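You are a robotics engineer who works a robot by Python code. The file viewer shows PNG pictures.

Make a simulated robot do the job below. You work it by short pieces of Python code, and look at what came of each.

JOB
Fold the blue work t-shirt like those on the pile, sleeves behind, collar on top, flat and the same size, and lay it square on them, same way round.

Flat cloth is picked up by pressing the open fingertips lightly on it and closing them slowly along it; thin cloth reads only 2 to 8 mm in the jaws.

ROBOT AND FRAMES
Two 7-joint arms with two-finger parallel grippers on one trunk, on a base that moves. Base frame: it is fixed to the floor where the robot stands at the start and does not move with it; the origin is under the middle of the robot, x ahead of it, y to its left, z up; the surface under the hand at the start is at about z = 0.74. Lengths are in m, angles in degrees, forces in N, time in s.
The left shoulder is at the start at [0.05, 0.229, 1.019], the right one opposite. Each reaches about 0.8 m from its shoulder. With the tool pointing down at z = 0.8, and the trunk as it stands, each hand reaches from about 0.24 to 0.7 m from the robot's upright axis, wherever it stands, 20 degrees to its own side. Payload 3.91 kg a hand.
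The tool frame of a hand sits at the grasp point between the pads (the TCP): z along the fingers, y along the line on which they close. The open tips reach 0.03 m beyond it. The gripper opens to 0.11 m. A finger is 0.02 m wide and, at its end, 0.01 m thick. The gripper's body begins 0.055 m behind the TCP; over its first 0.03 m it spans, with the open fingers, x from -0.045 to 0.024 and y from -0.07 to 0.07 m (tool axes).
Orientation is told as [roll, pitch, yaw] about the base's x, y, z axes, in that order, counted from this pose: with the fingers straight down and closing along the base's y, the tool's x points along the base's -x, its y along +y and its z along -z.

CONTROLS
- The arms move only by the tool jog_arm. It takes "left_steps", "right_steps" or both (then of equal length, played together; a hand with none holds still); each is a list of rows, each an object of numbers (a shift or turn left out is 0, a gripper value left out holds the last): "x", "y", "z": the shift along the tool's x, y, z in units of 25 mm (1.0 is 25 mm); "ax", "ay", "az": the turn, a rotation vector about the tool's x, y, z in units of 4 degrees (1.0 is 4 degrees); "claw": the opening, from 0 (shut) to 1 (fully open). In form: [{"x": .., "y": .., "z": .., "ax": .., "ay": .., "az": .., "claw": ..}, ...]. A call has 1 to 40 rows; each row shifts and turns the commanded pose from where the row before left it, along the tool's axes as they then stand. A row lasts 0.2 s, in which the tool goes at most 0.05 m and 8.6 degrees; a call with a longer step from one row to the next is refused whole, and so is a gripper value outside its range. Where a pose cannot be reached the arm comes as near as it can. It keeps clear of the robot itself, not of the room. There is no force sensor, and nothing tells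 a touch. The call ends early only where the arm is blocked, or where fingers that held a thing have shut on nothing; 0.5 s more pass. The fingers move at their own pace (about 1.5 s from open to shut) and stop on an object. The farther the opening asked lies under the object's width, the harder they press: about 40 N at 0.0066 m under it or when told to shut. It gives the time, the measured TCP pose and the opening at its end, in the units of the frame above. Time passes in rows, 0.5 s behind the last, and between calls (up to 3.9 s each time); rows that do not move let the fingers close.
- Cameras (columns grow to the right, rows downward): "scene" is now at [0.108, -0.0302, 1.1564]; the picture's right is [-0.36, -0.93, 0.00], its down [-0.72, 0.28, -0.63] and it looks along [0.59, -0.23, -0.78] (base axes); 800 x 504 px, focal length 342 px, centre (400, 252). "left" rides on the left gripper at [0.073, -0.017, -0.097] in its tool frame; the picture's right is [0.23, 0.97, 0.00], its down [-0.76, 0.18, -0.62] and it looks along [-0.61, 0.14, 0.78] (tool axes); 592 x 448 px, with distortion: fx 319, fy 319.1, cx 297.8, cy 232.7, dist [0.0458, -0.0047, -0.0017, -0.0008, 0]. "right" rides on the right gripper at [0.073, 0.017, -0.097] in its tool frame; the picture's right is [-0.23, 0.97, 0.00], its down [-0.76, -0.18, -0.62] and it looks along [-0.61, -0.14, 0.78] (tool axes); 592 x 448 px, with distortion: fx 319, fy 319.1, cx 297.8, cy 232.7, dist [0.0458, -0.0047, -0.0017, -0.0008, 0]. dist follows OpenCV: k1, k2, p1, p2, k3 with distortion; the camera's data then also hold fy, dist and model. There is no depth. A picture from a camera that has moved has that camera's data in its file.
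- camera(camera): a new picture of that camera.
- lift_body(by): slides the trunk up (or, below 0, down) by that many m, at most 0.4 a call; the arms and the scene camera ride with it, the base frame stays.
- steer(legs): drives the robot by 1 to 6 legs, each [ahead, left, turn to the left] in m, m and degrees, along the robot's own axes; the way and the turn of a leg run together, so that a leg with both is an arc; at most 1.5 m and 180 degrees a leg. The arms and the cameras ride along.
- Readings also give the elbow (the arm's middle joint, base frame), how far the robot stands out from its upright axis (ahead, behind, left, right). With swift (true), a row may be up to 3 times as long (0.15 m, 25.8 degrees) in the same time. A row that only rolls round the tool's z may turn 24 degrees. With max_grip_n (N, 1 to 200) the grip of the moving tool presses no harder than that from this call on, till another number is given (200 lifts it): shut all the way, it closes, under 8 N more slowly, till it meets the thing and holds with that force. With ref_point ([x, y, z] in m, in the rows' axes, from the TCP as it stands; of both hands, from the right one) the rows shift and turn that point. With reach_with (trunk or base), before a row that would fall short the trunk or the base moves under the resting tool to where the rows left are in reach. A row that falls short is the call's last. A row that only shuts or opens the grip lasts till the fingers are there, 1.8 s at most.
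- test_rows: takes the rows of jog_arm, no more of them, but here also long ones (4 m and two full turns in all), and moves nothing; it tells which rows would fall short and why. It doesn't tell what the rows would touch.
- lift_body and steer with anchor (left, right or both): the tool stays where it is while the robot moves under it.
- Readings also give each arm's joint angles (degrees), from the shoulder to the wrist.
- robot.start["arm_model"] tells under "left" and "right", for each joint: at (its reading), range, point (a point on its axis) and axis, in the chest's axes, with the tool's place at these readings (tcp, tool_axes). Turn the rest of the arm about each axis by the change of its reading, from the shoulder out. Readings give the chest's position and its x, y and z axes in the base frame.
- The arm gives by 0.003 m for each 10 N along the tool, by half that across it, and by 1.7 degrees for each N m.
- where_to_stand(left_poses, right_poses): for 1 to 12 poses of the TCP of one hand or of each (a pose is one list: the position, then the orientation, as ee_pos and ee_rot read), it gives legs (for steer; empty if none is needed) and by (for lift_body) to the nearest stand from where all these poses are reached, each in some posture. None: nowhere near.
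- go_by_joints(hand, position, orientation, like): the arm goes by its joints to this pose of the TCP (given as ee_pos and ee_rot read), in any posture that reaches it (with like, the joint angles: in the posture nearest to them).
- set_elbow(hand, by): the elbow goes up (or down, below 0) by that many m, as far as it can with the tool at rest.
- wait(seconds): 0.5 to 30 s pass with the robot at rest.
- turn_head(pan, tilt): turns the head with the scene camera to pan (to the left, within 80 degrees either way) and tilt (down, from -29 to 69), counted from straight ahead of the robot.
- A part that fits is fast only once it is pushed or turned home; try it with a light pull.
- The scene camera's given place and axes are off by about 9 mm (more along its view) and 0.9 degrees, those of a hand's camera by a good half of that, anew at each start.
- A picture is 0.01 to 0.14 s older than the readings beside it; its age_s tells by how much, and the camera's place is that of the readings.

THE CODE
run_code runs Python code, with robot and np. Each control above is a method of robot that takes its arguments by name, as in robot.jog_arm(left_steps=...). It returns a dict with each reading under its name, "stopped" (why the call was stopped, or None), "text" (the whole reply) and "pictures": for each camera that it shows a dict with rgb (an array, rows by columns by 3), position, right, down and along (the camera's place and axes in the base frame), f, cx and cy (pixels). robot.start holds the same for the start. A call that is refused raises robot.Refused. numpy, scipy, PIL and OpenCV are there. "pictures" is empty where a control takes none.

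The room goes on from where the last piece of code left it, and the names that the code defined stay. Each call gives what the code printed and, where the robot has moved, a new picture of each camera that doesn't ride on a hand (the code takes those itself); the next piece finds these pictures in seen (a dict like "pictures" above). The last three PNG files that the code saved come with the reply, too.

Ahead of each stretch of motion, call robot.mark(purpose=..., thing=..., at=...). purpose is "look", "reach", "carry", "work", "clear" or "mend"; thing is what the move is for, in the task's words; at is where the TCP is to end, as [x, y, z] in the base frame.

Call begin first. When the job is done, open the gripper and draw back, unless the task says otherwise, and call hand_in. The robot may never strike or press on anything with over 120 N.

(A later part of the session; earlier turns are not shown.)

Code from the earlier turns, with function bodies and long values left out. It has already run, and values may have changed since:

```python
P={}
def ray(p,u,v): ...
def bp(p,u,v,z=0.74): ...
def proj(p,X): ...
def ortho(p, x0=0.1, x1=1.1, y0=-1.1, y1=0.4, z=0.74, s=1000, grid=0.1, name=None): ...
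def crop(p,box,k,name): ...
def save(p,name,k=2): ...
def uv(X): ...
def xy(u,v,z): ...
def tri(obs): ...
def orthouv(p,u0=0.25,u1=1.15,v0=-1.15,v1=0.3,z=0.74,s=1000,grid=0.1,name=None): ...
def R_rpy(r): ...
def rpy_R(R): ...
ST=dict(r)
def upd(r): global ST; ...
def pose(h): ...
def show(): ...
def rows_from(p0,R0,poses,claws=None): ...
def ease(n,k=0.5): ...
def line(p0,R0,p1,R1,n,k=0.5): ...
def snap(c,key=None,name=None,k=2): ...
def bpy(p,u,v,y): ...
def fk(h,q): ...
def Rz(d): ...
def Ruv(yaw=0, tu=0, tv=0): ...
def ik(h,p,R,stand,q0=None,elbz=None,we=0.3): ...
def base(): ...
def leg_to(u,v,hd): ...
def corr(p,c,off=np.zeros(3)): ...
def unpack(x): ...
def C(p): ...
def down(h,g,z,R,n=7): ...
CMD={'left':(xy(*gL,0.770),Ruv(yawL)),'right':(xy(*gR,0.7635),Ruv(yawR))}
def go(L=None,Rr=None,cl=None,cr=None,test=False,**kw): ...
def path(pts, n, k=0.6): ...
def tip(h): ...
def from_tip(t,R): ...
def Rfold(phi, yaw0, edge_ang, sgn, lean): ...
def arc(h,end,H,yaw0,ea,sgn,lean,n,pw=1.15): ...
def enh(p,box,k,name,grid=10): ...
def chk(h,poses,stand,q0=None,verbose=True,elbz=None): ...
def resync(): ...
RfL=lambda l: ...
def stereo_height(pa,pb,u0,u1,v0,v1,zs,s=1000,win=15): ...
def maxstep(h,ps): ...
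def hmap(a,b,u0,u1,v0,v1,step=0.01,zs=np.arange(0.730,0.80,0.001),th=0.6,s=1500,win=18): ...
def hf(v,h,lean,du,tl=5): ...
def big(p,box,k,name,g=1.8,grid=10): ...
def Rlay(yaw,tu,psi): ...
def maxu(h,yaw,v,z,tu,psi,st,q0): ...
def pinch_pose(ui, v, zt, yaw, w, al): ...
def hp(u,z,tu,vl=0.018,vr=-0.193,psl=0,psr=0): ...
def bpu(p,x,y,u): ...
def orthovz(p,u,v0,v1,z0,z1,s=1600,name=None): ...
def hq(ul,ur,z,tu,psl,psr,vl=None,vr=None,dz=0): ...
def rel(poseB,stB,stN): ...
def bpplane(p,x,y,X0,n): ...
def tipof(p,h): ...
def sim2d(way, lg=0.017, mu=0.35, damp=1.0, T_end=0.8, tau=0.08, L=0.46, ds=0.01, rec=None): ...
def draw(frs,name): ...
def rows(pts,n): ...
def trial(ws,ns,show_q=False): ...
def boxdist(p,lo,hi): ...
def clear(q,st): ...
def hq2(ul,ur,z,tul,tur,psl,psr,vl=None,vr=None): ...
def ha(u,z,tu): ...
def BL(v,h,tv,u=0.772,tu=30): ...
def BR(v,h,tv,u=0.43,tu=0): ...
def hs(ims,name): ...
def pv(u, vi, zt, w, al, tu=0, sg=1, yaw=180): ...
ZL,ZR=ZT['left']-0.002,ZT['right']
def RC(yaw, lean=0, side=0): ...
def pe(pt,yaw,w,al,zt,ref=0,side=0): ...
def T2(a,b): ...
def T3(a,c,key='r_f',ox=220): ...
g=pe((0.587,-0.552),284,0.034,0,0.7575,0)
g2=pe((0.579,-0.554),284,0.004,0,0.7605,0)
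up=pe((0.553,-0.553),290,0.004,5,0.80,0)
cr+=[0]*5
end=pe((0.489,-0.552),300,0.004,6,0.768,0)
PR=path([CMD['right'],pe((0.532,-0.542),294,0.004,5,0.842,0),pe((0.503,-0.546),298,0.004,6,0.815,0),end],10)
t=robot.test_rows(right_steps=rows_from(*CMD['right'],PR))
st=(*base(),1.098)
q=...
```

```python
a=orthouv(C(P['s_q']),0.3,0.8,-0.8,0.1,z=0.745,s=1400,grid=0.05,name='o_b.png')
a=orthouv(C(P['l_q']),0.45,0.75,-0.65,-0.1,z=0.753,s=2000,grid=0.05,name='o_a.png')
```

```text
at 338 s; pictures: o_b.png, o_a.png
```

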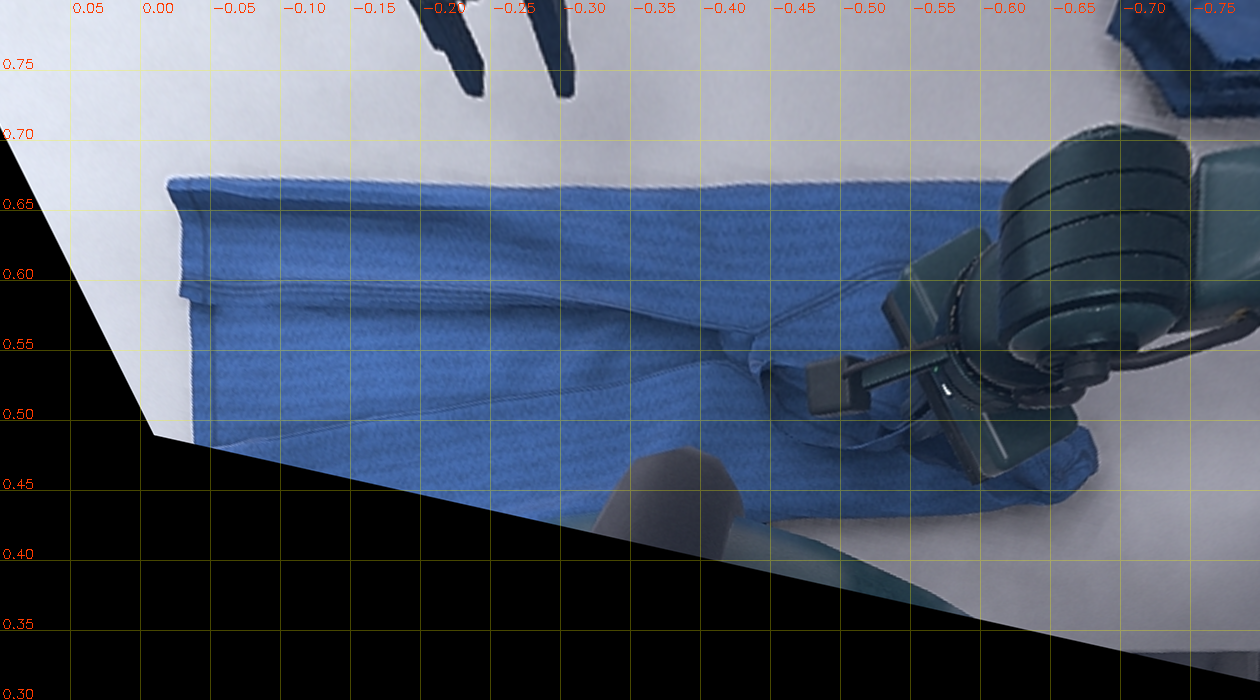

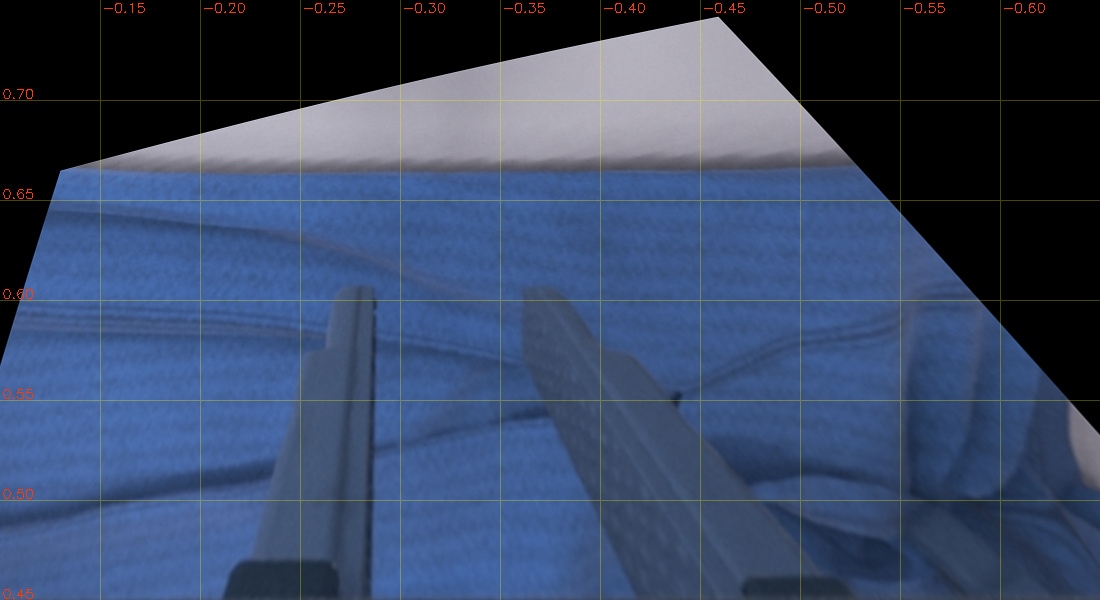

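```python
top=pe((0.735,-0.535),285,0.004,-5,0.875,0)
PR=path([CMD['right'],pe((0.555,-0.54),296,0.004,4,0.868,0),pe((0.655,-0.528),290,0.004,0,0.908,0),top],12)
t=robot.test_rows(right_steps=rows_from(*CMD['right'],PR)); print(t['text'],maxstep('right',PR))
robot.mark(purpose='mend',thing='far side fold of the blue t-shirt, rolled back to width',at=list(map(float,pe((0.543,-0.563),305,0.004,10,0.768,0)[0])))
if 'every row' in t['text']:
    r=go(Rr=PR)
    r=snap('right','r_q','r_b.png',1); s=snap('scene','s_q'); l=snap('left','l_q')
    a=orthouv(C(P['s_q']),0.3,0.85,-0.8,0.1,z=0.745,s=1400,grid=0.05,name='o_b.png')
    a=orthouv(C(P['l_q']),0.45,0.78,-0.65,-0.1,z=0.753,s=2000,grid=0.05,name='o_a.png')
```

```text
every row is in reach (np.float64(0.0375), np.float64(2.4))
left uv [ 0.6495 -0.3108  0.8904] rot [-0.1, 0.1, -173.1] w 0.0392 q [85.9, 40.0, -88.0, 105.7, -93.3, 90.2, 70.3] elb [ 0.53  -0.035  1.08 ]
right uv [ 0.7375 -0.535   0.9046] rot [-5.0, 0.1, -67.8] w 0.0043 q [91.1, 13.1, -92.7, 63.2, -85.4, 92.5, -59.9] elb [ 0.528 -0.73   1.102]
t 345.4 base uv [ 0.1986 -0.4213] head 2.4 chest [ 0.1965 -0.4213  1.0976] out [0.62, 0.3, 0.47, 0.35] stopped None
right meas-cmd [-0.     -0.0006 -0.0012] 0.2
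at 346 s; pictures: scene, r_b.png, o_b.png, o_a.png
```

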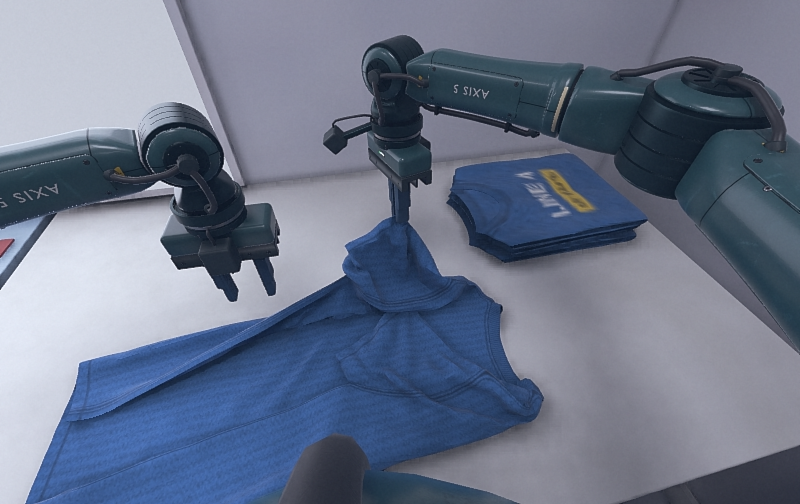

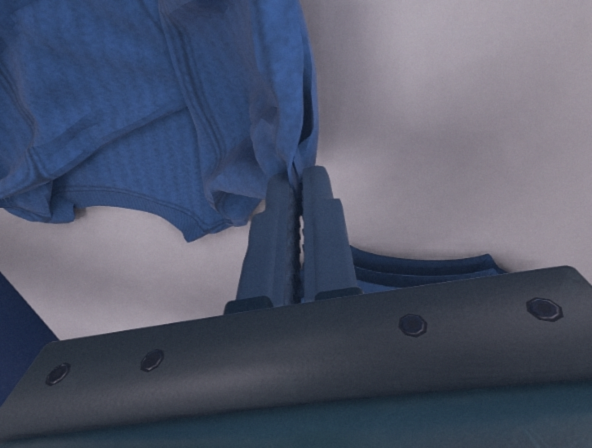

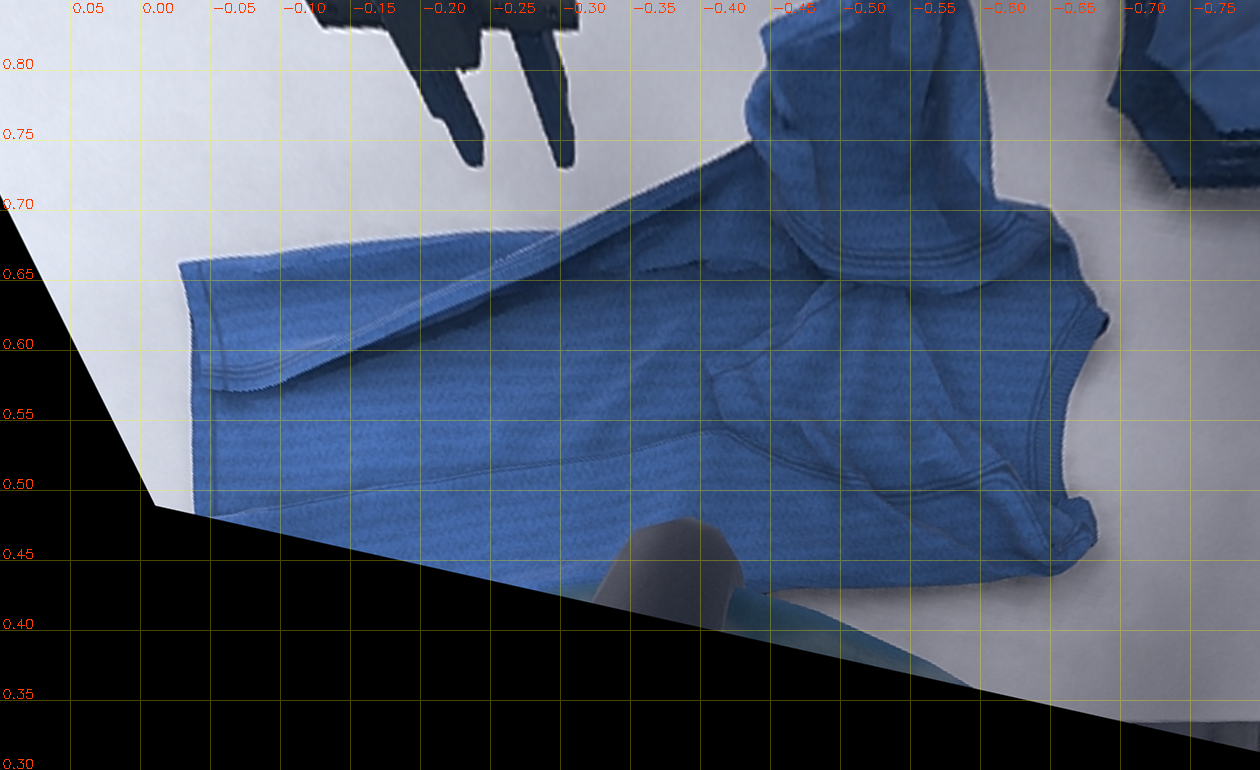

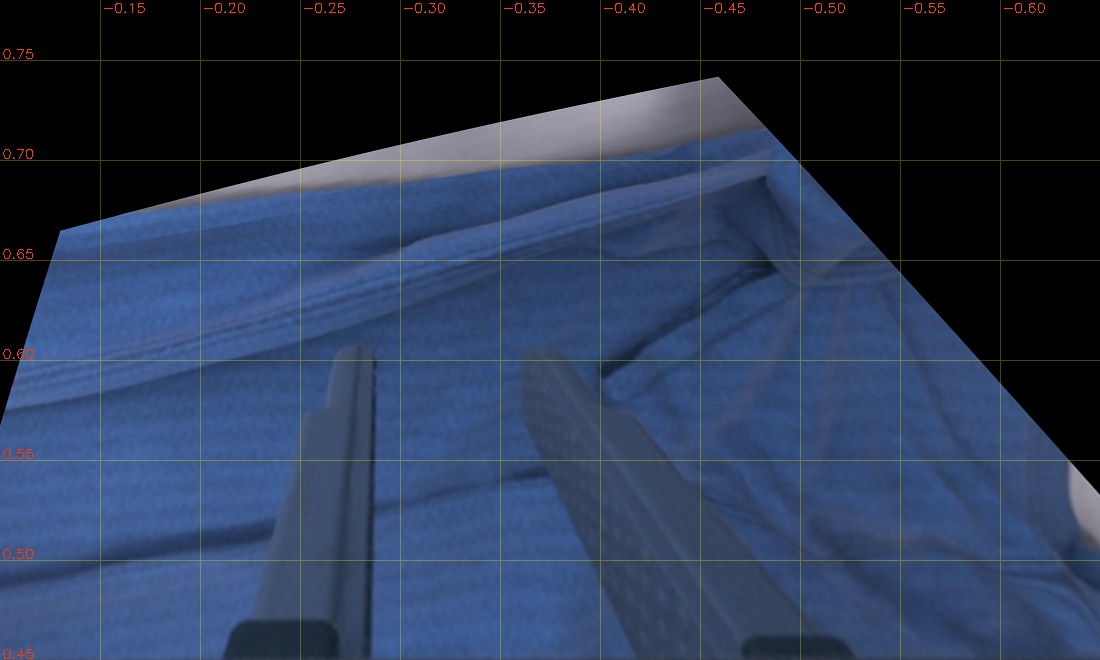

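```python
e1=pe((0.548,-0.562),303,0.004,10,0.775,0)
PR=path([CMD['right'],pe((0.655,-0.542),291,0.004,0,0.885,0),pe((0.578,-0.556),298,0.004,6,0.835,0),e1],11)
t=robot.test_rows(right_steps=rows_from(*CMD['right'],PR)); print(t['text'],maxstep('right',PR))
if 'every row' in t['text']:
    r=go(Rr=PR)
    r=snap('right','r_q','r_b.png',1); s=snap('scene','s_q'); l=snap('left','l_q')
    a=orthouv(C(P['s_q']),0.3,0.85,-0.8,0.1,z=0.745,s=1400,grid=0.05,name='o_b.png')
    a=orthouv(C(P['l_q']),0.45,0.78,-0.65,-0.1,z=0.753,s=2000,grid=0.05,name='o_a.png')
```

```text
every row is in reach (np.float64(0.0319), np.float64(2.9))
left uv [ 0.6496 -0.3108  0.8904] rot [-0.1, 0.1, -173.1] w 0.0392 q [85.9, 40.0, -88.0, 105.7, -93.3, 90.3, 70.3] elb [ 0.53  -0.035  1.08 ]
right uv [ 0.5435 -0.5651  0.8048] rot [9.9, 0.0, -50.1] w 0.0043 q [80.9, 42.7, -102.4, 125.4, -114.1, 72.4, -40.8] elb [ 0.448 -0.869  1.055]
t 348.6 base uv [ 0.1986 -0.4213] head 2.4 chest [ 0.1966 -0.4213  1.0973] out [0.54, 0.3, 0.47, 0.49] stopped None
right meas-cmd [-0.0002 -0.0003 -0.0015] 0.1
at 349 s; pictures: scene, r_b.png, o_b.png, o_a.png
```

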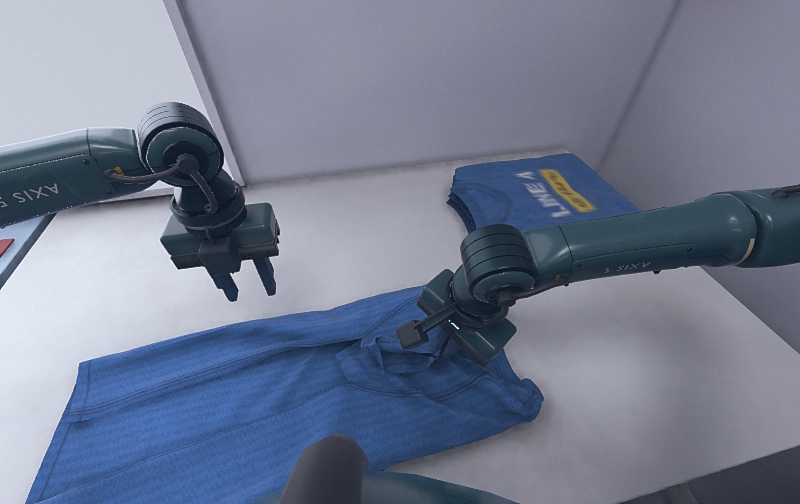

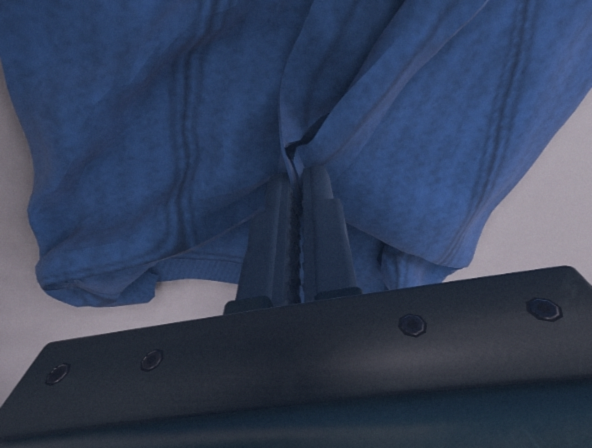

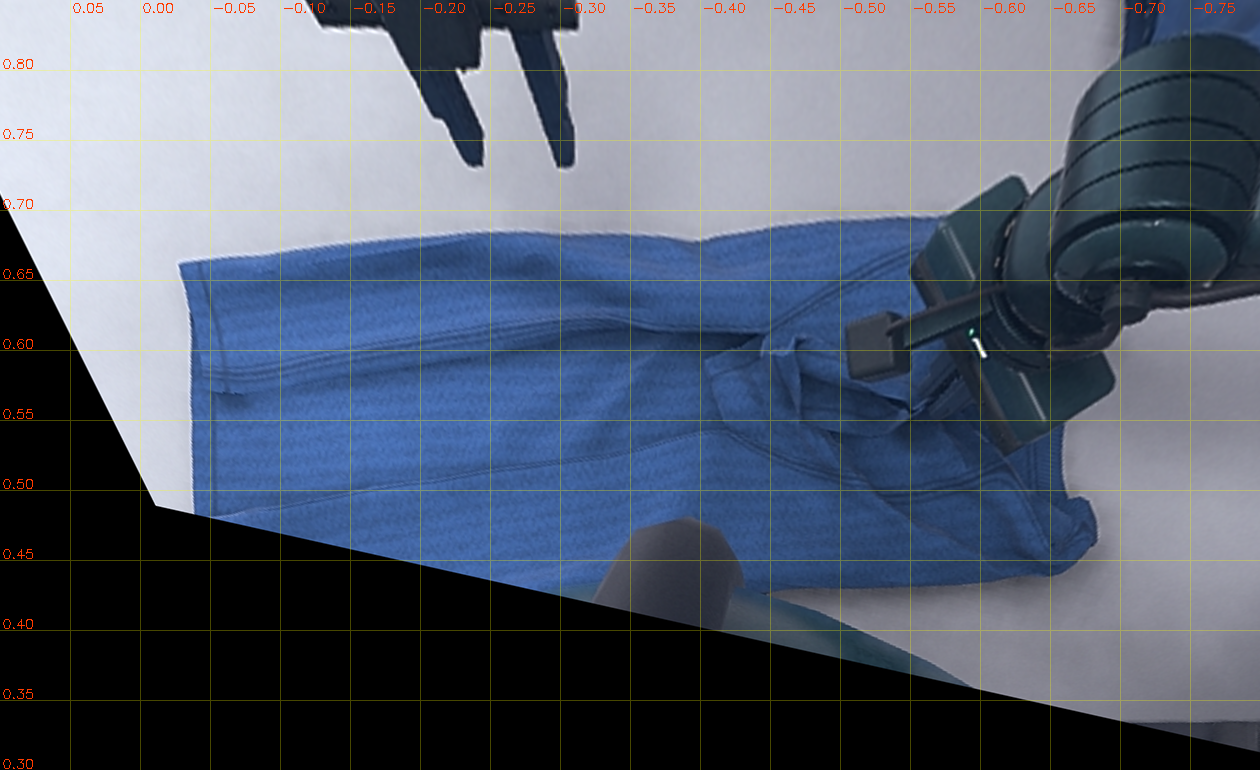

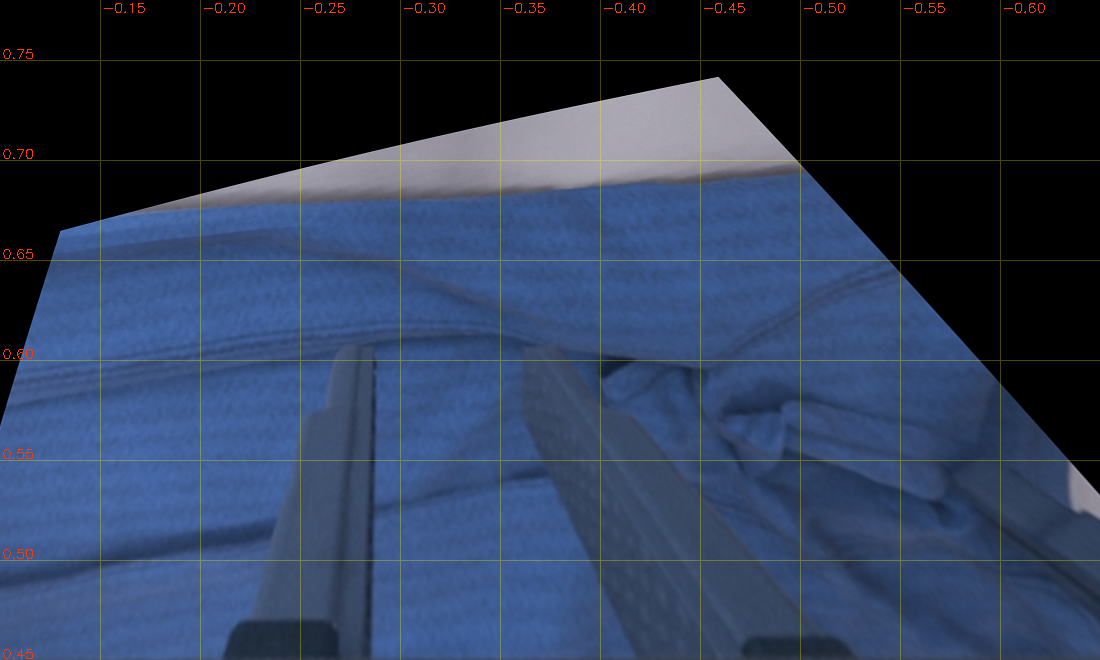

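```python
e2=pe((0.543,-0.562),303,0.004,14,0.765,0)
PR=line(*CMD['right'],*e2,2)+[e2]*2; cr=[0,0,0.13,0.2]
w1=(e2[0]-e2[1][:,2]*0.03+xy(-0.004,-0.003,0),e2[1])
hR=from_tip((0.52,-0.64,0.85),Ruv(255,0,0))
PR+=path([e2,w1,hR],10); cr+=[0.2]*3+[0.3]*7
t=robot.test_rows(right_steps=rows_from(*CMD['right'],PR)); print(t['text'],maxstep('right',PR))
robot.mark(purpose='clear',thing='far sleeve of the blue t-shirt',at=list(map(float,hR[0])))
if 'every row' in t['text']:
    r=go(Rr=PR,cr=cr)
    r=snap('right','r_r','r_b.png',2); s=snap('scene','s_r'); l=snap('left','l_r')
    a=orthouv(C(P['s_r']),0.3,0.85,-0.8,0.1,z=0.745,s=1400,grid=0.05,name='o_b.png')
    big(P['s_r'],(320,260,560,440),5,'b_b.png',g=1.6,grid=20)
```

```text
every row is in reach (np.float64(0.0158), np.float64(8.0))
left uv [ 0.6495 -0.3107  0.8903] rot [-0.1, 0.1, -173.1] w 0.0392 q [85.9, 40.0, -88.0, 105.7, -93.3, 90.3, 70.3] elb [ 0.53  -0.035  1.08 ]
right uv [ 0.5197 -0.6403  0.8789] rot [0.2, 0.0, -98.0] w 0.0332 q [89.0, 55.8, -95.2, 130.2, -94.5, 85.8, -5.2] elb [ 0.397 -0.914  1.092]
t 352.1 base uv [ 0.1986 -0.4213] head 2.4 chest [ 0.1965 -0.4212  1.0974] out [0.54, 0.3, 0.47, 0.54] stopped None
right meas-cmd [-0.0003 -0.0003 -0.0011] 0.2
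at 352 s; pictures: scene, r_b.png, o_b.png, b_b.png
```

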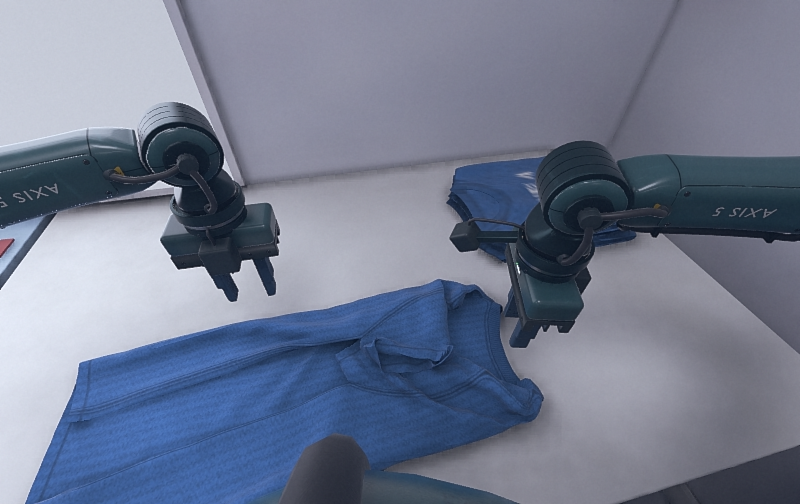

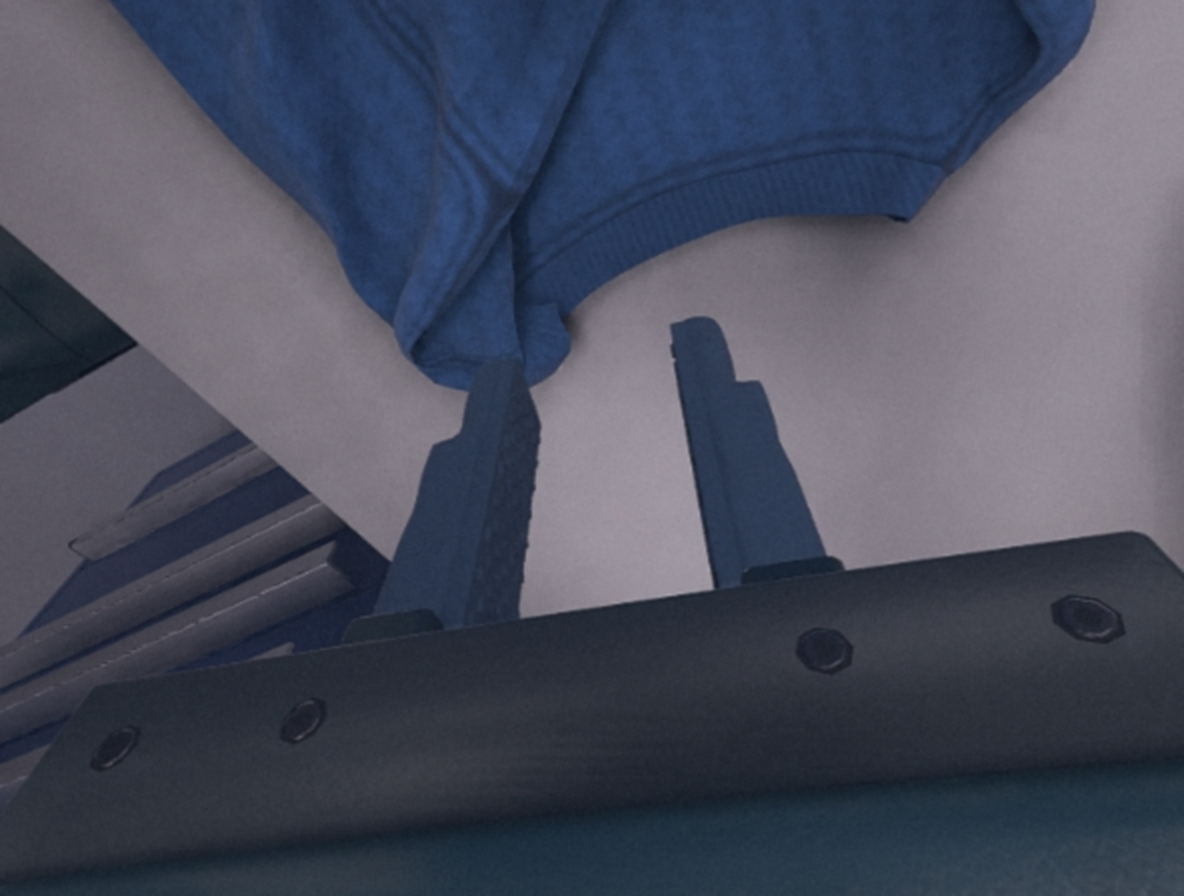

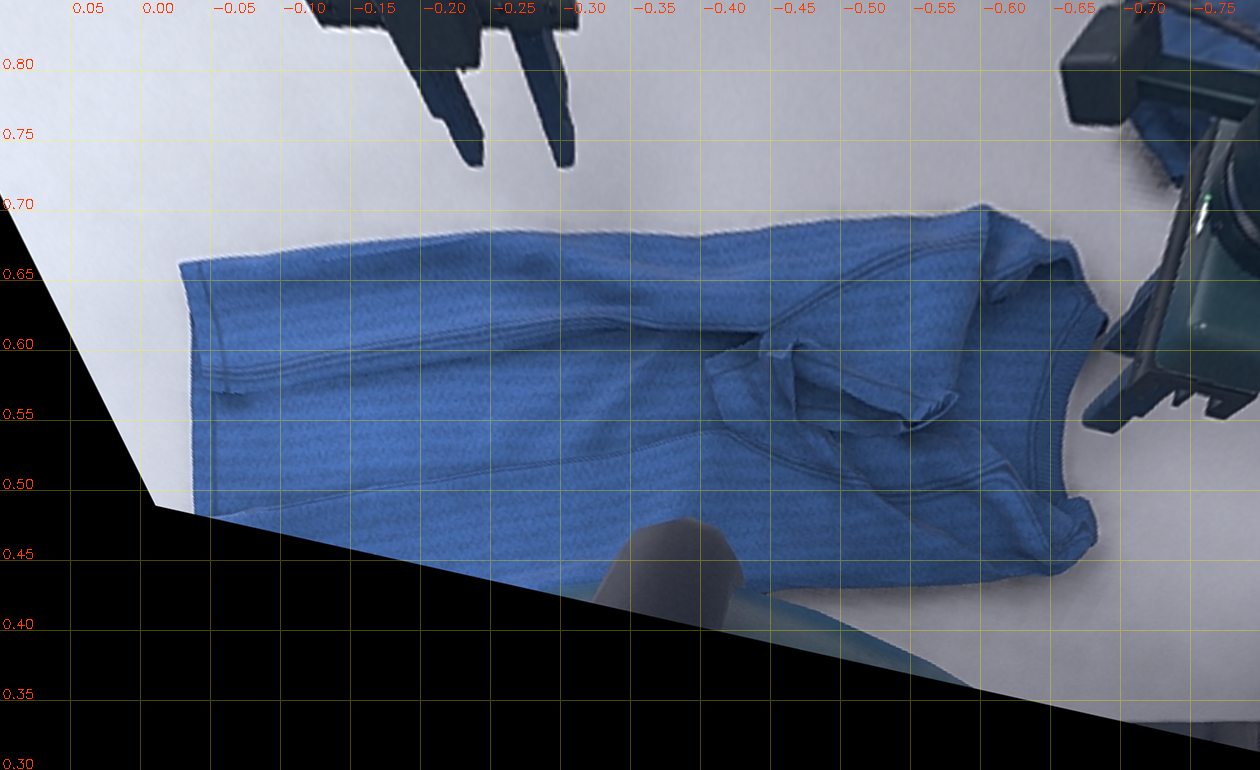

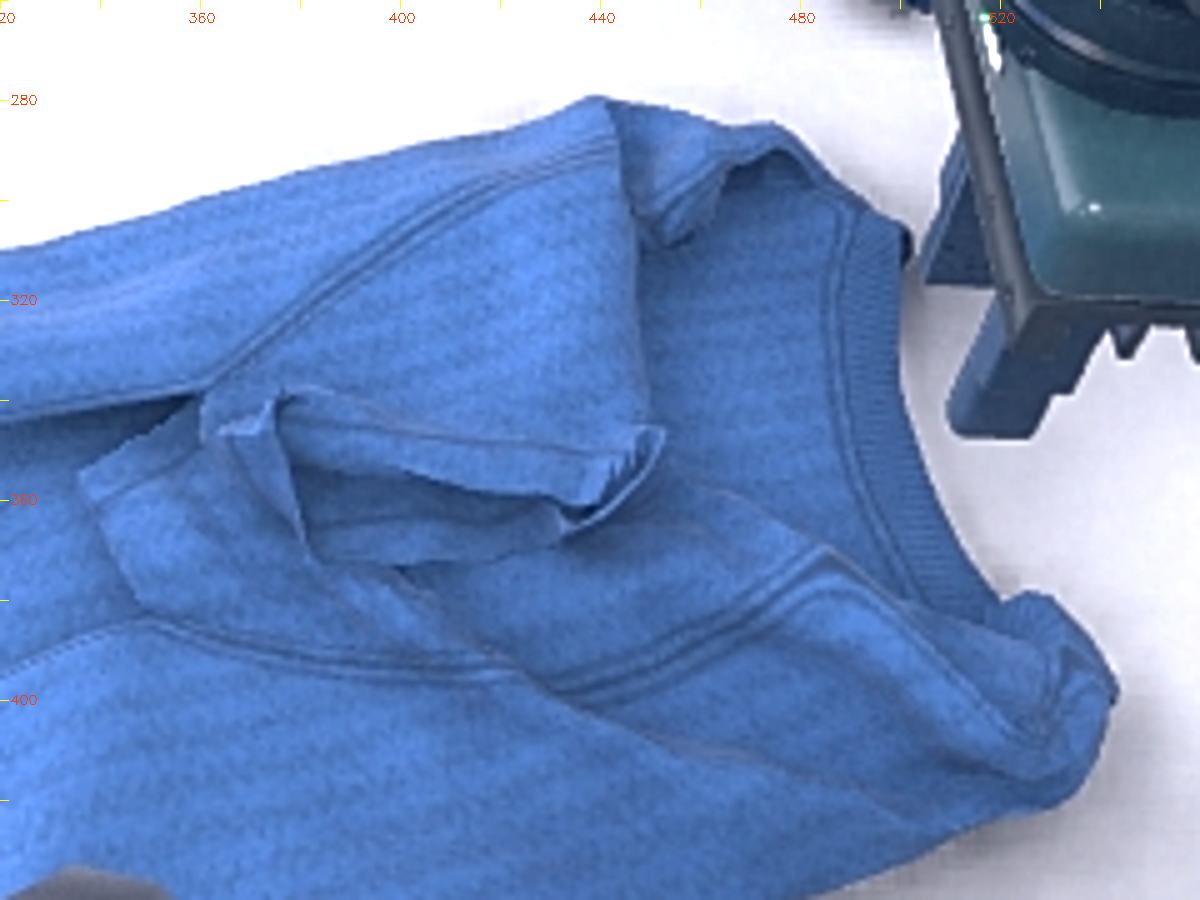

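```python
for st in [(0.10,-0.475,-5,1.098),(0.11,-0.47,-7,1.098),(0.125,-0.46,-6,1.098)]:
    print(st)
    chk('left',[pv(0.66,-0.645,ZL,0.04,7,30,-1),pv(0.66,-0.645,ZL,0.04,7,40,-1)],st,q0=[78,-6,-105,46,-120,60,73])
    q=np.array([84,50,-112,128,-109,69,72.])
    for pz in [pv(0.457,-0.645,ZR+0.06,0.04,7,0,-1),pv(0.457,-0.645,ZR,0.04,7,0,-1)]:
        q,e,ea,el=ik('right',*pz,st,q0=q); print('  R',q.round(0),round(e,4),el.round(3),clear(q,st))
for st in [(0.10,-0.04,-5,1.098),(0.11,-0.05,-7,1.098),(0.125,-0.08,-6,1.098),(0.10,-0.04,0,1.098)]:
    print(st)
    for al in (25,40):
        chk('left',[pv(0.635,-0.02,ZL+0.012,0.004,al,30,1)],st,q0=[79,19,-104,66,-120,49,70])
        chk('right',[pv(0.415,-0.02,ZR+0.012,0.004,al,0,1)],st,q0=[83,-18,-111,84,-94,77,98])
```

```text
(0.1, -0.475, -5, 1.098)
left [ 0.645 -0.668  0.775] [  69.  -22.  -90.   40. -140.   74.   73.] 0.0079 2.0 [ 0.42 -0.41  1.  ]
left [ 0.641 -0.668  0.773] [  65.  -22.  -90.   43. -154.   75.   79.] 0.0021 0.5 [ 0.41 -0.41  0.98]
  R [  89.   50. -105.  121.  -96.   70.   66.] 0.0 [ 0.322 -0.951  1.089] (np.float64(0.135), np.float64(0.128))
  R [  82.   48. -109.  116. -103.   64.   66.] 0.0 [ 0.329 -0.943  1.062] (np.float64(0.116), np.float64(0.121))
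(0.11, -0.47, -7, 1.098)
left [ 0.645 -0.668  0.775] [  69.  -22.  -90.   39. -140.   77.   74.] 0.0021 0.6 [ 0.43 -0.41  1.  ]
left [ 0.641 -0.668  0.773] [  68.  -20.  -96.   46. -148.   77.   84.] 0.0 0.0 [ 0.43 -0.41  0.99]
  R [  89.   49. -105.  121.  -96.   71.   65.] 0.0 [ 0.32  -0.95   1.089] (np.float64(0.135), np.float64(0.127))
  R [  82.   47. -109.  117. -103.   65.   65.] 0.0 [ 0.327 -0.942  1.061] (np.float64(0.116), np.float64(0.12))
(0.125, -0.46, -6, 1.098)
left [ 0.645 -0.668  0.775] [  68.  -22.  -90.   43. -142.   78.   77.] 0.007 1.8 [ 0.44 -0.4   0.99]
left [ 0.641 -0.668  0.773] [  64.  -22.  -90.   47. -156.   79.   82.] 0.0024 0.6 [ 0.43 -0.4   0.97]
  R [  89.   54. -106.  125.  -97.   70.   66.] 0.0 [ 0.323 -0.951  1.091] (np.float64(0.136), np.float64(0.132))
  R [  82.   51. -110.  121. -105.   64.   66.] 0.0 [ 0.331 -0.944  1.064] (np.float64(0.119), np.float64(0.126))
(0.1, -0.04, -5, 1.098)
left [ 0.62  -0.007  0.785] [  71.   38.  -96.  103. -140.   49.   95.] 0.0 0.0 [0.43 0.34 1.01]
right [ 0.415 -0.006  0.78 ] [  88.  -15. -115.   86.  -88.   90.   97.] 0.0 0.0 [ 0.43 -0.2   1.08]
left [ 0.62  -0.002  0.784] [  61.   44.  -88.  103. -141.   34.   94.] 0.0 0.0 [0.39 0.36 0.98]
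right [0.415 0.001 0.778] [  75.  -22. -110.   72.  -98.  112.   93.] 0.0 0.0 [ 0.41 -0.16  1.02]
(0.11, -0.05, -7, 1.098)
left [ 0.62  -0.007  0.785] [  70.   43.  -96.  108. -142.   49.   97.] 0.0 0.0 [0.44 0.34 1.01]
right [ 0.415 -0.006  0.78 ] [  87.  -19. -115.   84.  -88.   91.   97.] 0.0 0.0 [ 0.43 -0.2   1.07]
left [ 0.62  -0.002  0.784] [  59.   49.  -87.  108. -144.   34.   97.] 0.0 0.0 [0.4  0.37 0.99]
right [0.415 0.001 0.778] [  71.  -22. -107.   74. -102.  114.   93.] 0.0077 2.5 [ 0.41 -0.18  1.  ]
(0.125, -0.08, -6, 1.098)
left [ 0.62  -0.007  0.785] [  69.   48.  -96.  112. -143.   48.   96.] 0.0 0.0 [0.43 0.33 1.02]
right [ 0.415 -0.006  0.78 ] [  81.  -22. -111.   81.  -92.   96.   98.] 0.0 0.0 [ 0.44 -0.21  1.05]
left [ 0.62  -0.002  0.784] [  58.   54.  -88.  111. -143.   31.   95.] 0.0 0.0 [0.39 0.36 0.99]
right [0.415 0.001 0.778] [  69.  -22. -104.   75. -104.  114.   96.] 0.0187 6.0 [ 0.42 -0.21  0.99]
(0.1, -0.04, 0, 1.098)
left [ 0.62  -0.007  0.785] [  72.   31.  -97.   99. -137.   47.   92.] 0.0 0.0 [0.41 0.33 1.01]
right [ 0.415 -0.006  0.78 ] [  88.  -11. -116.   91.  -87.   89.  101.] 0.0 0.0 [ 0.45 -0.19  1.08]
left [ 0.62  -0.002  0.784] [  63.   37.  -90.   99. -137.   33.   89.] 0.0 0.0 [0.38 0.36 0.98]
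right [0.415 0.001 0.778] [  85.  -21. -119.   76.  -83.  102.   97.] 0.0 0.0 [ 0.43 -0.14  1.06]
at 352 s; pictures: none, as the robot has not moved
```

```python
for st in [(0.183,-0.475,-10.5,1.098),(0.17,-0.475,-11,1.098)]:
    print(st)
    chk('left',[pv(0.66,-0.645,ZL+0.06,0.04,7,0,-1),pv(0.66,-0.645,ZL,0.04,7,0,-1),pv(0.66,-0.645,ZL,0.04,7,10,-1)],st,q0=[78,-6,-105,46,-120,60,73])
    q=np.array([84,50,-112,128,-109,69,72.])
    for pz in [pv(0.457,-0.645,ZR+0.06,0.04,7,0,-1),pv(0.457,-0.645,ZR,0.04,7,0,-1)]:
        q,e,ea,el=ik('right',*pz,st,q0=q); print('  R',q.round(0),round(e,4),el.round(3),clear(q,st))
for st in [(0.13,-0.09,2,1.098),(0.125,-0.08,0,1.098)]:
    print(st)
    for al in (25,38):
        chk('left',[pv(0.635,-0.02,ZL+0.012,0.004,al,0,1)],st,q0=[79,19,-104,66,-120,49,70])
        chk('right',[pv(0.415,-0.02,ZR+0.012,0.004,al,0,1)],st,q0=[83,-18,-111,84,-94,77,98])
```

```text
(0.183, -0.475, -10.5, 1.098)
left [ 0.66  -0.669  0.834] [ 82. -17. -92.  41. -98.  91.  69.] 0.0 0.0 [ 0.54 -0.42  1.05]
left [ 0.66  -0.669  0.774] [  75.  -20.  -95.   34. -101.   85.   66.] 0.0 0.0 [ 0.52 -0.43  1.02]
left [ 0.655 -0.668  0.775] [  77.  -16.  -99.   49. -108.   82.   78.] 0.0 0.0 [ 0.54 -0.41  1.03]
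  R [  89.   50. -107.  133. -101.   71.   74.] 0.0 [ 0.361 -0.968  1.087] (np.float64(0.136), np.float64(0.149))
  R [  81.   47. -112.  128. -111.   66.   75.] 0.0 [ 0.367 -0.961  1.056] (np.float64(0.122), np.float64(0.143))
(0.17, -0.475, -11, 1.098)
left [ 0.66  -0.669  0.834] [ 81. -18. -91.  37. -99.  91.  66.] 0.0 0.0 [ 0.52 -0.43  1.05]
left [ 0.66  -0.669  0.774] [  75.  -22.  -94.   27. -101.   85.   62.] 0.0 0.0 [ 0.5  -0.44  1.03]
left [ 0.655 -0.668  0.775] [  77.  -16.  -98.   46. -108.   82.   75.] 0.0 0.0 [ 0.52 -0.42  1.03]
  R [  89.   48. -106.  130. -100.   71.   72.] 0.0 [ 0.352 -0.965  1.087] (np.float64(0.136), np.float64(0.143))
  R [  81.   46. -111.  126. -109.   65.   72.] 0.0 [ 0.357 -0.958  1.057] (np.float64(0.12), np.float64(0.136))
(0.13, -0.09, 2, 1.098)
left [ 0.635 -0.006  0.784] [ 73.  30. -90.  81. -85.  61.  44.] 0.0 0.0 [0.43 0.29 1.02]
right [ 0.415 -0.006  0.78 ] [  86.  -18. -114.   85.  -85.   91.  105.] 0.0 0.0 [ 0.47 -0.2   1.07]
left [0.635 0.    0.783] [ 65.  34. -81.  80. -78.  57.  32.] 0.0 0.0 [0.41 0.31 0.99]
right [0.415 0.    0.778] [  71.  -22. -106.   72.  -98.  114.  101.] 0.0006 0.2 [ 0.45 -0.17  1.  ]
(0.125, -0.08, 0, 1.098)
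left [ 0.635 -0.006  0.784] [ 73.  31. -90.  82. -86.  60.  46.] 0.0 0.0 [0.44 0.29 1.02]
right [ 0.415 -0.006  0.78 ] [  86.  -18. -114.   85.  -86.   91.  103.] 0.0 0.0 [ 0.46 -0.2   1.07]
left [0.635 0.    0.783] [ 65.  36. -81.  81. -78.  56.  33.] 0.0 0.0 [0.41 0.31 0.99]
right [0.415 0.    0.778] [  71.  -22. -106.   72.  -99.  114.   99.] 0.0008 0.3 [ 0.44 -0.18  1.  ]
at 352 s; pictures: none, as the robot has not moved
```

```python
hL=pv(0.658,-0.645,ZL+0.06,0.044,7,8,-1); hR=pv(0.459,-0.642,ZR+0.06,0.044,7,0,-1)
robot.mark(purpose='reach',thing='shoulders of the blue t-shirt, for the cross fold',at=list(map(float,hR[0])))
lg=leg_to(0.178,-0.473,-10.5); print(lg)
r=upd(robot.steer(legs=[lg])); resync(); show(); print(base(),tip('left'),tip('right'))
PL=path([CMD['left'],hL],12); PR=path([CMD['right'],hR],12)
t=robot.test_rows(left_steps=rows_from(*CMD['left'],PL),right_steps=rows_from(*CMD['right'],PR)); print(t['text'],maxstep('left',PL),maxstep('right',PR))
if 'every row' in t['text']:
    r=go(PL,PR,cl=0.044/0.11,cr=0.044/0.11)
    s=snap('scene','s_s'); r=snap('right','r_s','r_b.png',2); l=snap('left','l_s','l_b.png',2)
    a=orthouv(C(P['r_s']),0.38,0.56,-0.74,-0.54,z=0.745,s=3500,grid=0.025)
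    b=orthouv(C(P['l_s']),0.57,0.75,-0.74,-0.54,z=0.753,s=3500,grid=0.025)
    hs([np.clip(b*1.6,0,255).astype(np.uint8),np.clip(a*1.8,0,255).astype(np.uint8)],'o_a.png')
```

```text
[-0.01367171356719815, -0.053939077999386326, -5.9]
left uv [ 0.6374 -0.4083  0.8905] rot [-0.1, 0.1, -179.0] w 0.0392 q [85.9, 40.0, -88.0, 105.7, -93.3, 90.3, 70.3] elb [ 0.546 -0.121  1.08 ]
right uv [ 0.4741 -0.7231  0.8786] rot [0.2, 0.0, -103.7] w 0.0332 q [89.0, 55.8, -95.2, 130.2, -94.6, 85.8, -5.3] elb [ 0.325 -0.983  1.092]
t 353.5 base uv [ 0.1755 -0.4743] head -3.7 chest [ 0.1753 -0.4723  1.0974] out [0.54, 0.3, 0.47, 0.54] stopped None
(np.float64(0.17550262425451343), np.float64(-0.47432392821760433), -10.7) [ 0.63744664 -0.40827516  0.86050009] [ 0.47421191 -0.72310662  0.84860018]
every row is in reach (np.float64(0.0298), np.float64(1.3)) (np.float64(0.0084), np.float64(7.7))
left uv [ 0.6537 -0.6702  0.8348] rot [-7.0, 7.8, -174.1] w 0.0443 q [82.3, -15.2, -94.4, 49.2, -103.4, 88.1, 75.6] elb [ 0.534 -0.409  1.058]
right uv [ 0.4592 -0.6674  0.8298] rot [-6.9, 0.1, -173.1] w 0.0443 q [78.0, 50.3, -94.9, 131.3, -103.0, 77.9, 71.1] elb [ 0.346 -0.967  1.052]
t 356.4 base uv [ 0.1754 -0.4745] head -3.8 chest [ 0.1754 -0.4722  1.0983] out [0.59, 0.3, 0.3, 0.52] stopped None
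left meas-cmd [-0.0001  0.0003 -0.0006] 0.2
right meas-cmd [ 0.0002  0.0001 -0.0001] 0.2
at 356 s; pictures: scene, r_b.png, l_b.png, o_a.png
```

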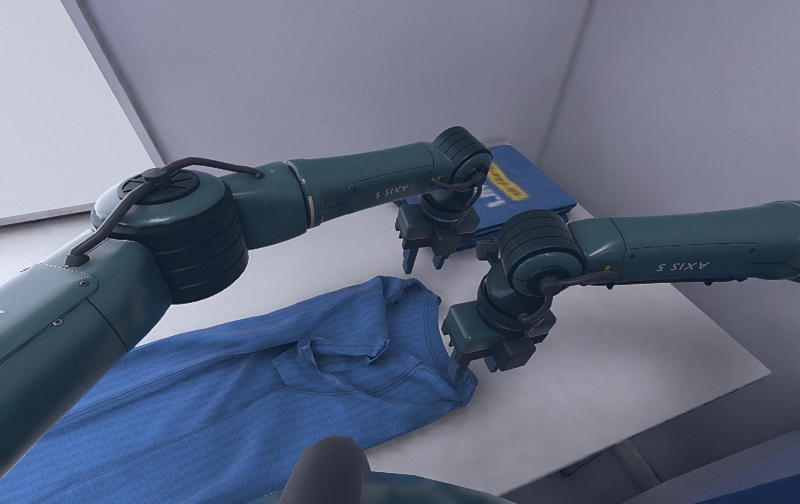

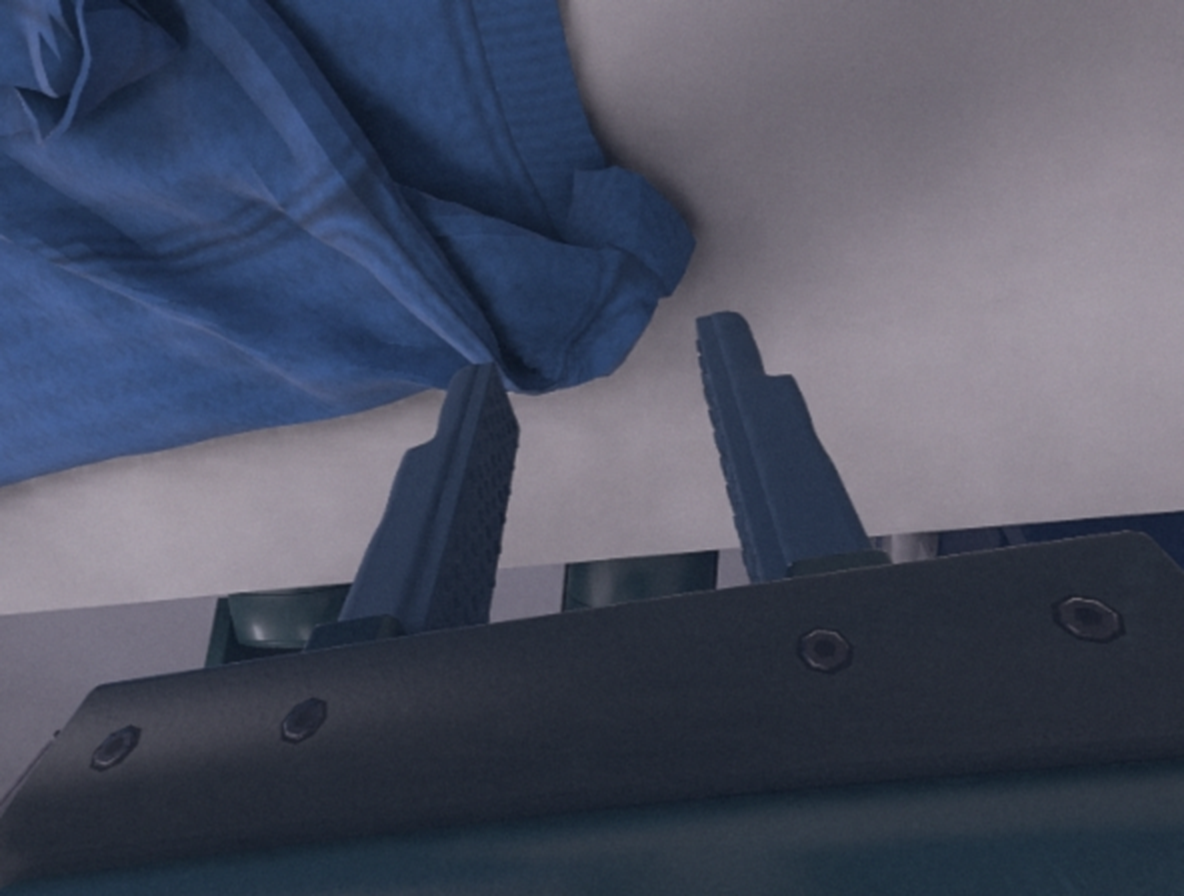

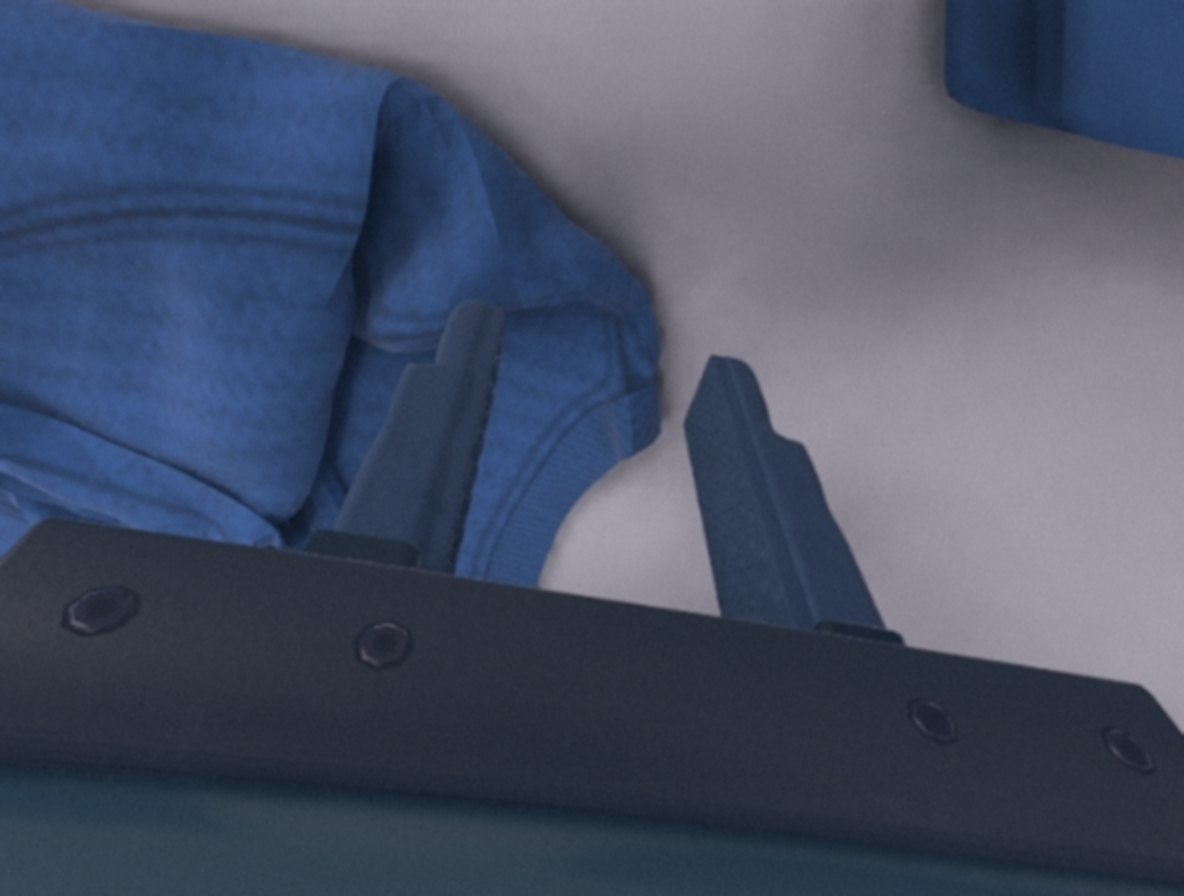

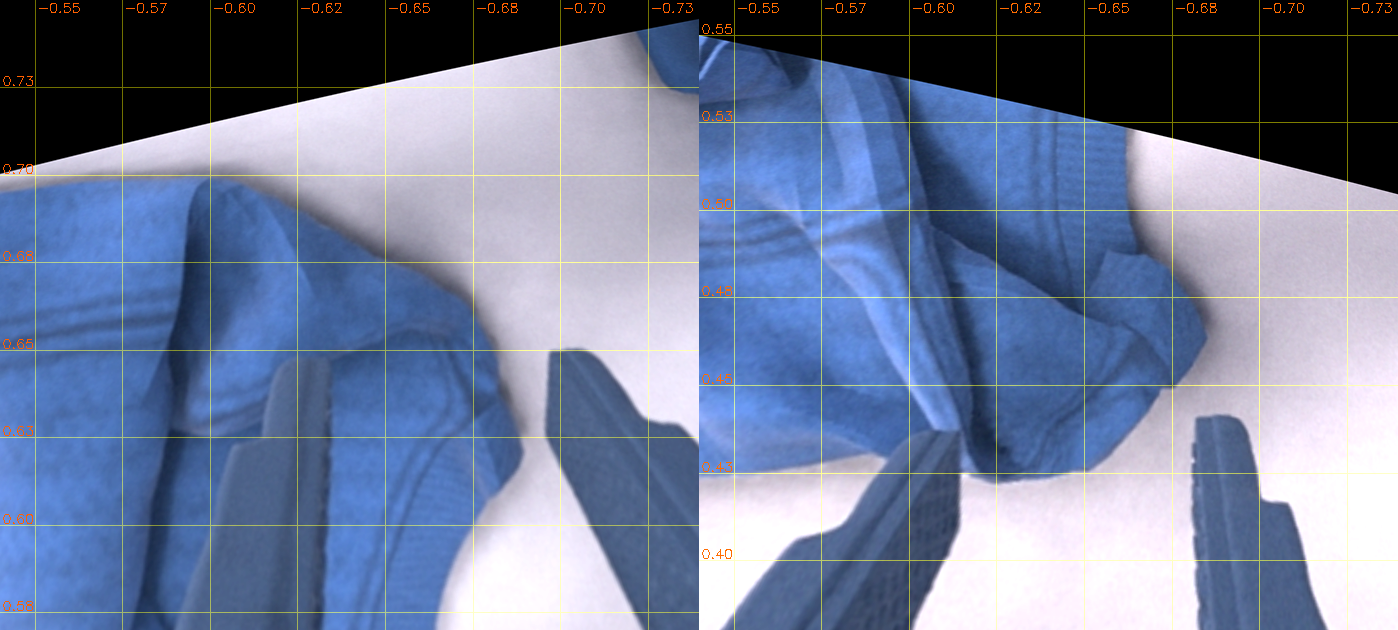

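```python
ca,cb,cs,cl_=C(P['r_r']),C(P['r_s']),C(P['s_r']),C(P['l_s'])
for nm,obs in [('rib',[(ca,558/2,303/2),(cb,572/2,170/2)]),('corner',[(ca,413/2,357/2),(cb,525/2,388/2)]),('sh pt',[(ca,520/2,192/2),(cb,378/2,160/2)]),('sh pt S',[(cs,484,389),(cb,378/2,160/2)]),
               ('far tip',[(ca,905/2,220/2),(cl_,660/2,432/2)]),('far arch',[(ca,1040/2,50/2),(cl_,575/2,305/2)]),('far arch S',[(cs,475,290),(cl_,575/2,305/2)]),('far peak',[(cs,440,280),(cl_,395/2,82/2)]),('far shpt',[(cs,453,308),(cl_,385/2,350/2)])]:
    X,res=tri(obs); print(nm,uv(X).round(3),np.round(res,1).tolist())
st=(*base(),1.098); q=np.array(ST['right_joint angles'],float); print(clear(q,st))
q,e,ea,el=ik('right',*pv(0.455,-0.638,ZR,0.044,7,0,-1),st,q0=q); print(q.round(0),el.round(3),clear(q,st))
```

```text
rib [ 0.491 -0.657  0.749] [[-1.3, 0.7], [-0.4, -2.6]]
corner [ 0.448 -0.638  0.783] [[-0.2, 0.2], [-0.1, -0.4]]
sh pt [ 0.505 -0.614  0.764] [[0.2, -0.1], [0.0, 0.2]]
sh pt S [ 0.498 -0.605  0.742] [[-2.2, -2.2], [6.5, 5.6]]
far tip [ 0.614 -0.692  0.74 ] [[0.2, -1.5], [1.0, 1.0]]
far arch [ 0.654 -0.656  0.754] [[1.1, -3.0], [1.7, 1.7]]
far arch S [ 0.655 -0.654  0.757] [[0.2, 0.0], [-0.4, -0.4]]
far peak [ 0.696 -0.6    0.753] [[-1.3, -0.7], [4.3, 5.0]]
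far shpt [ 0.627 -0.602  0.759] [[-0.7, -0.2], [1.6, 1.3]]
(np.float64(0.115), np.float64(0.124))
[  71.   48. -100.  127. -113.   73.   72.] [ 0.348 -0.96   1.022] (np.float64(0.097), np.float64(0.121))
at 356 s; pictures: none, as the robot has not moved
```

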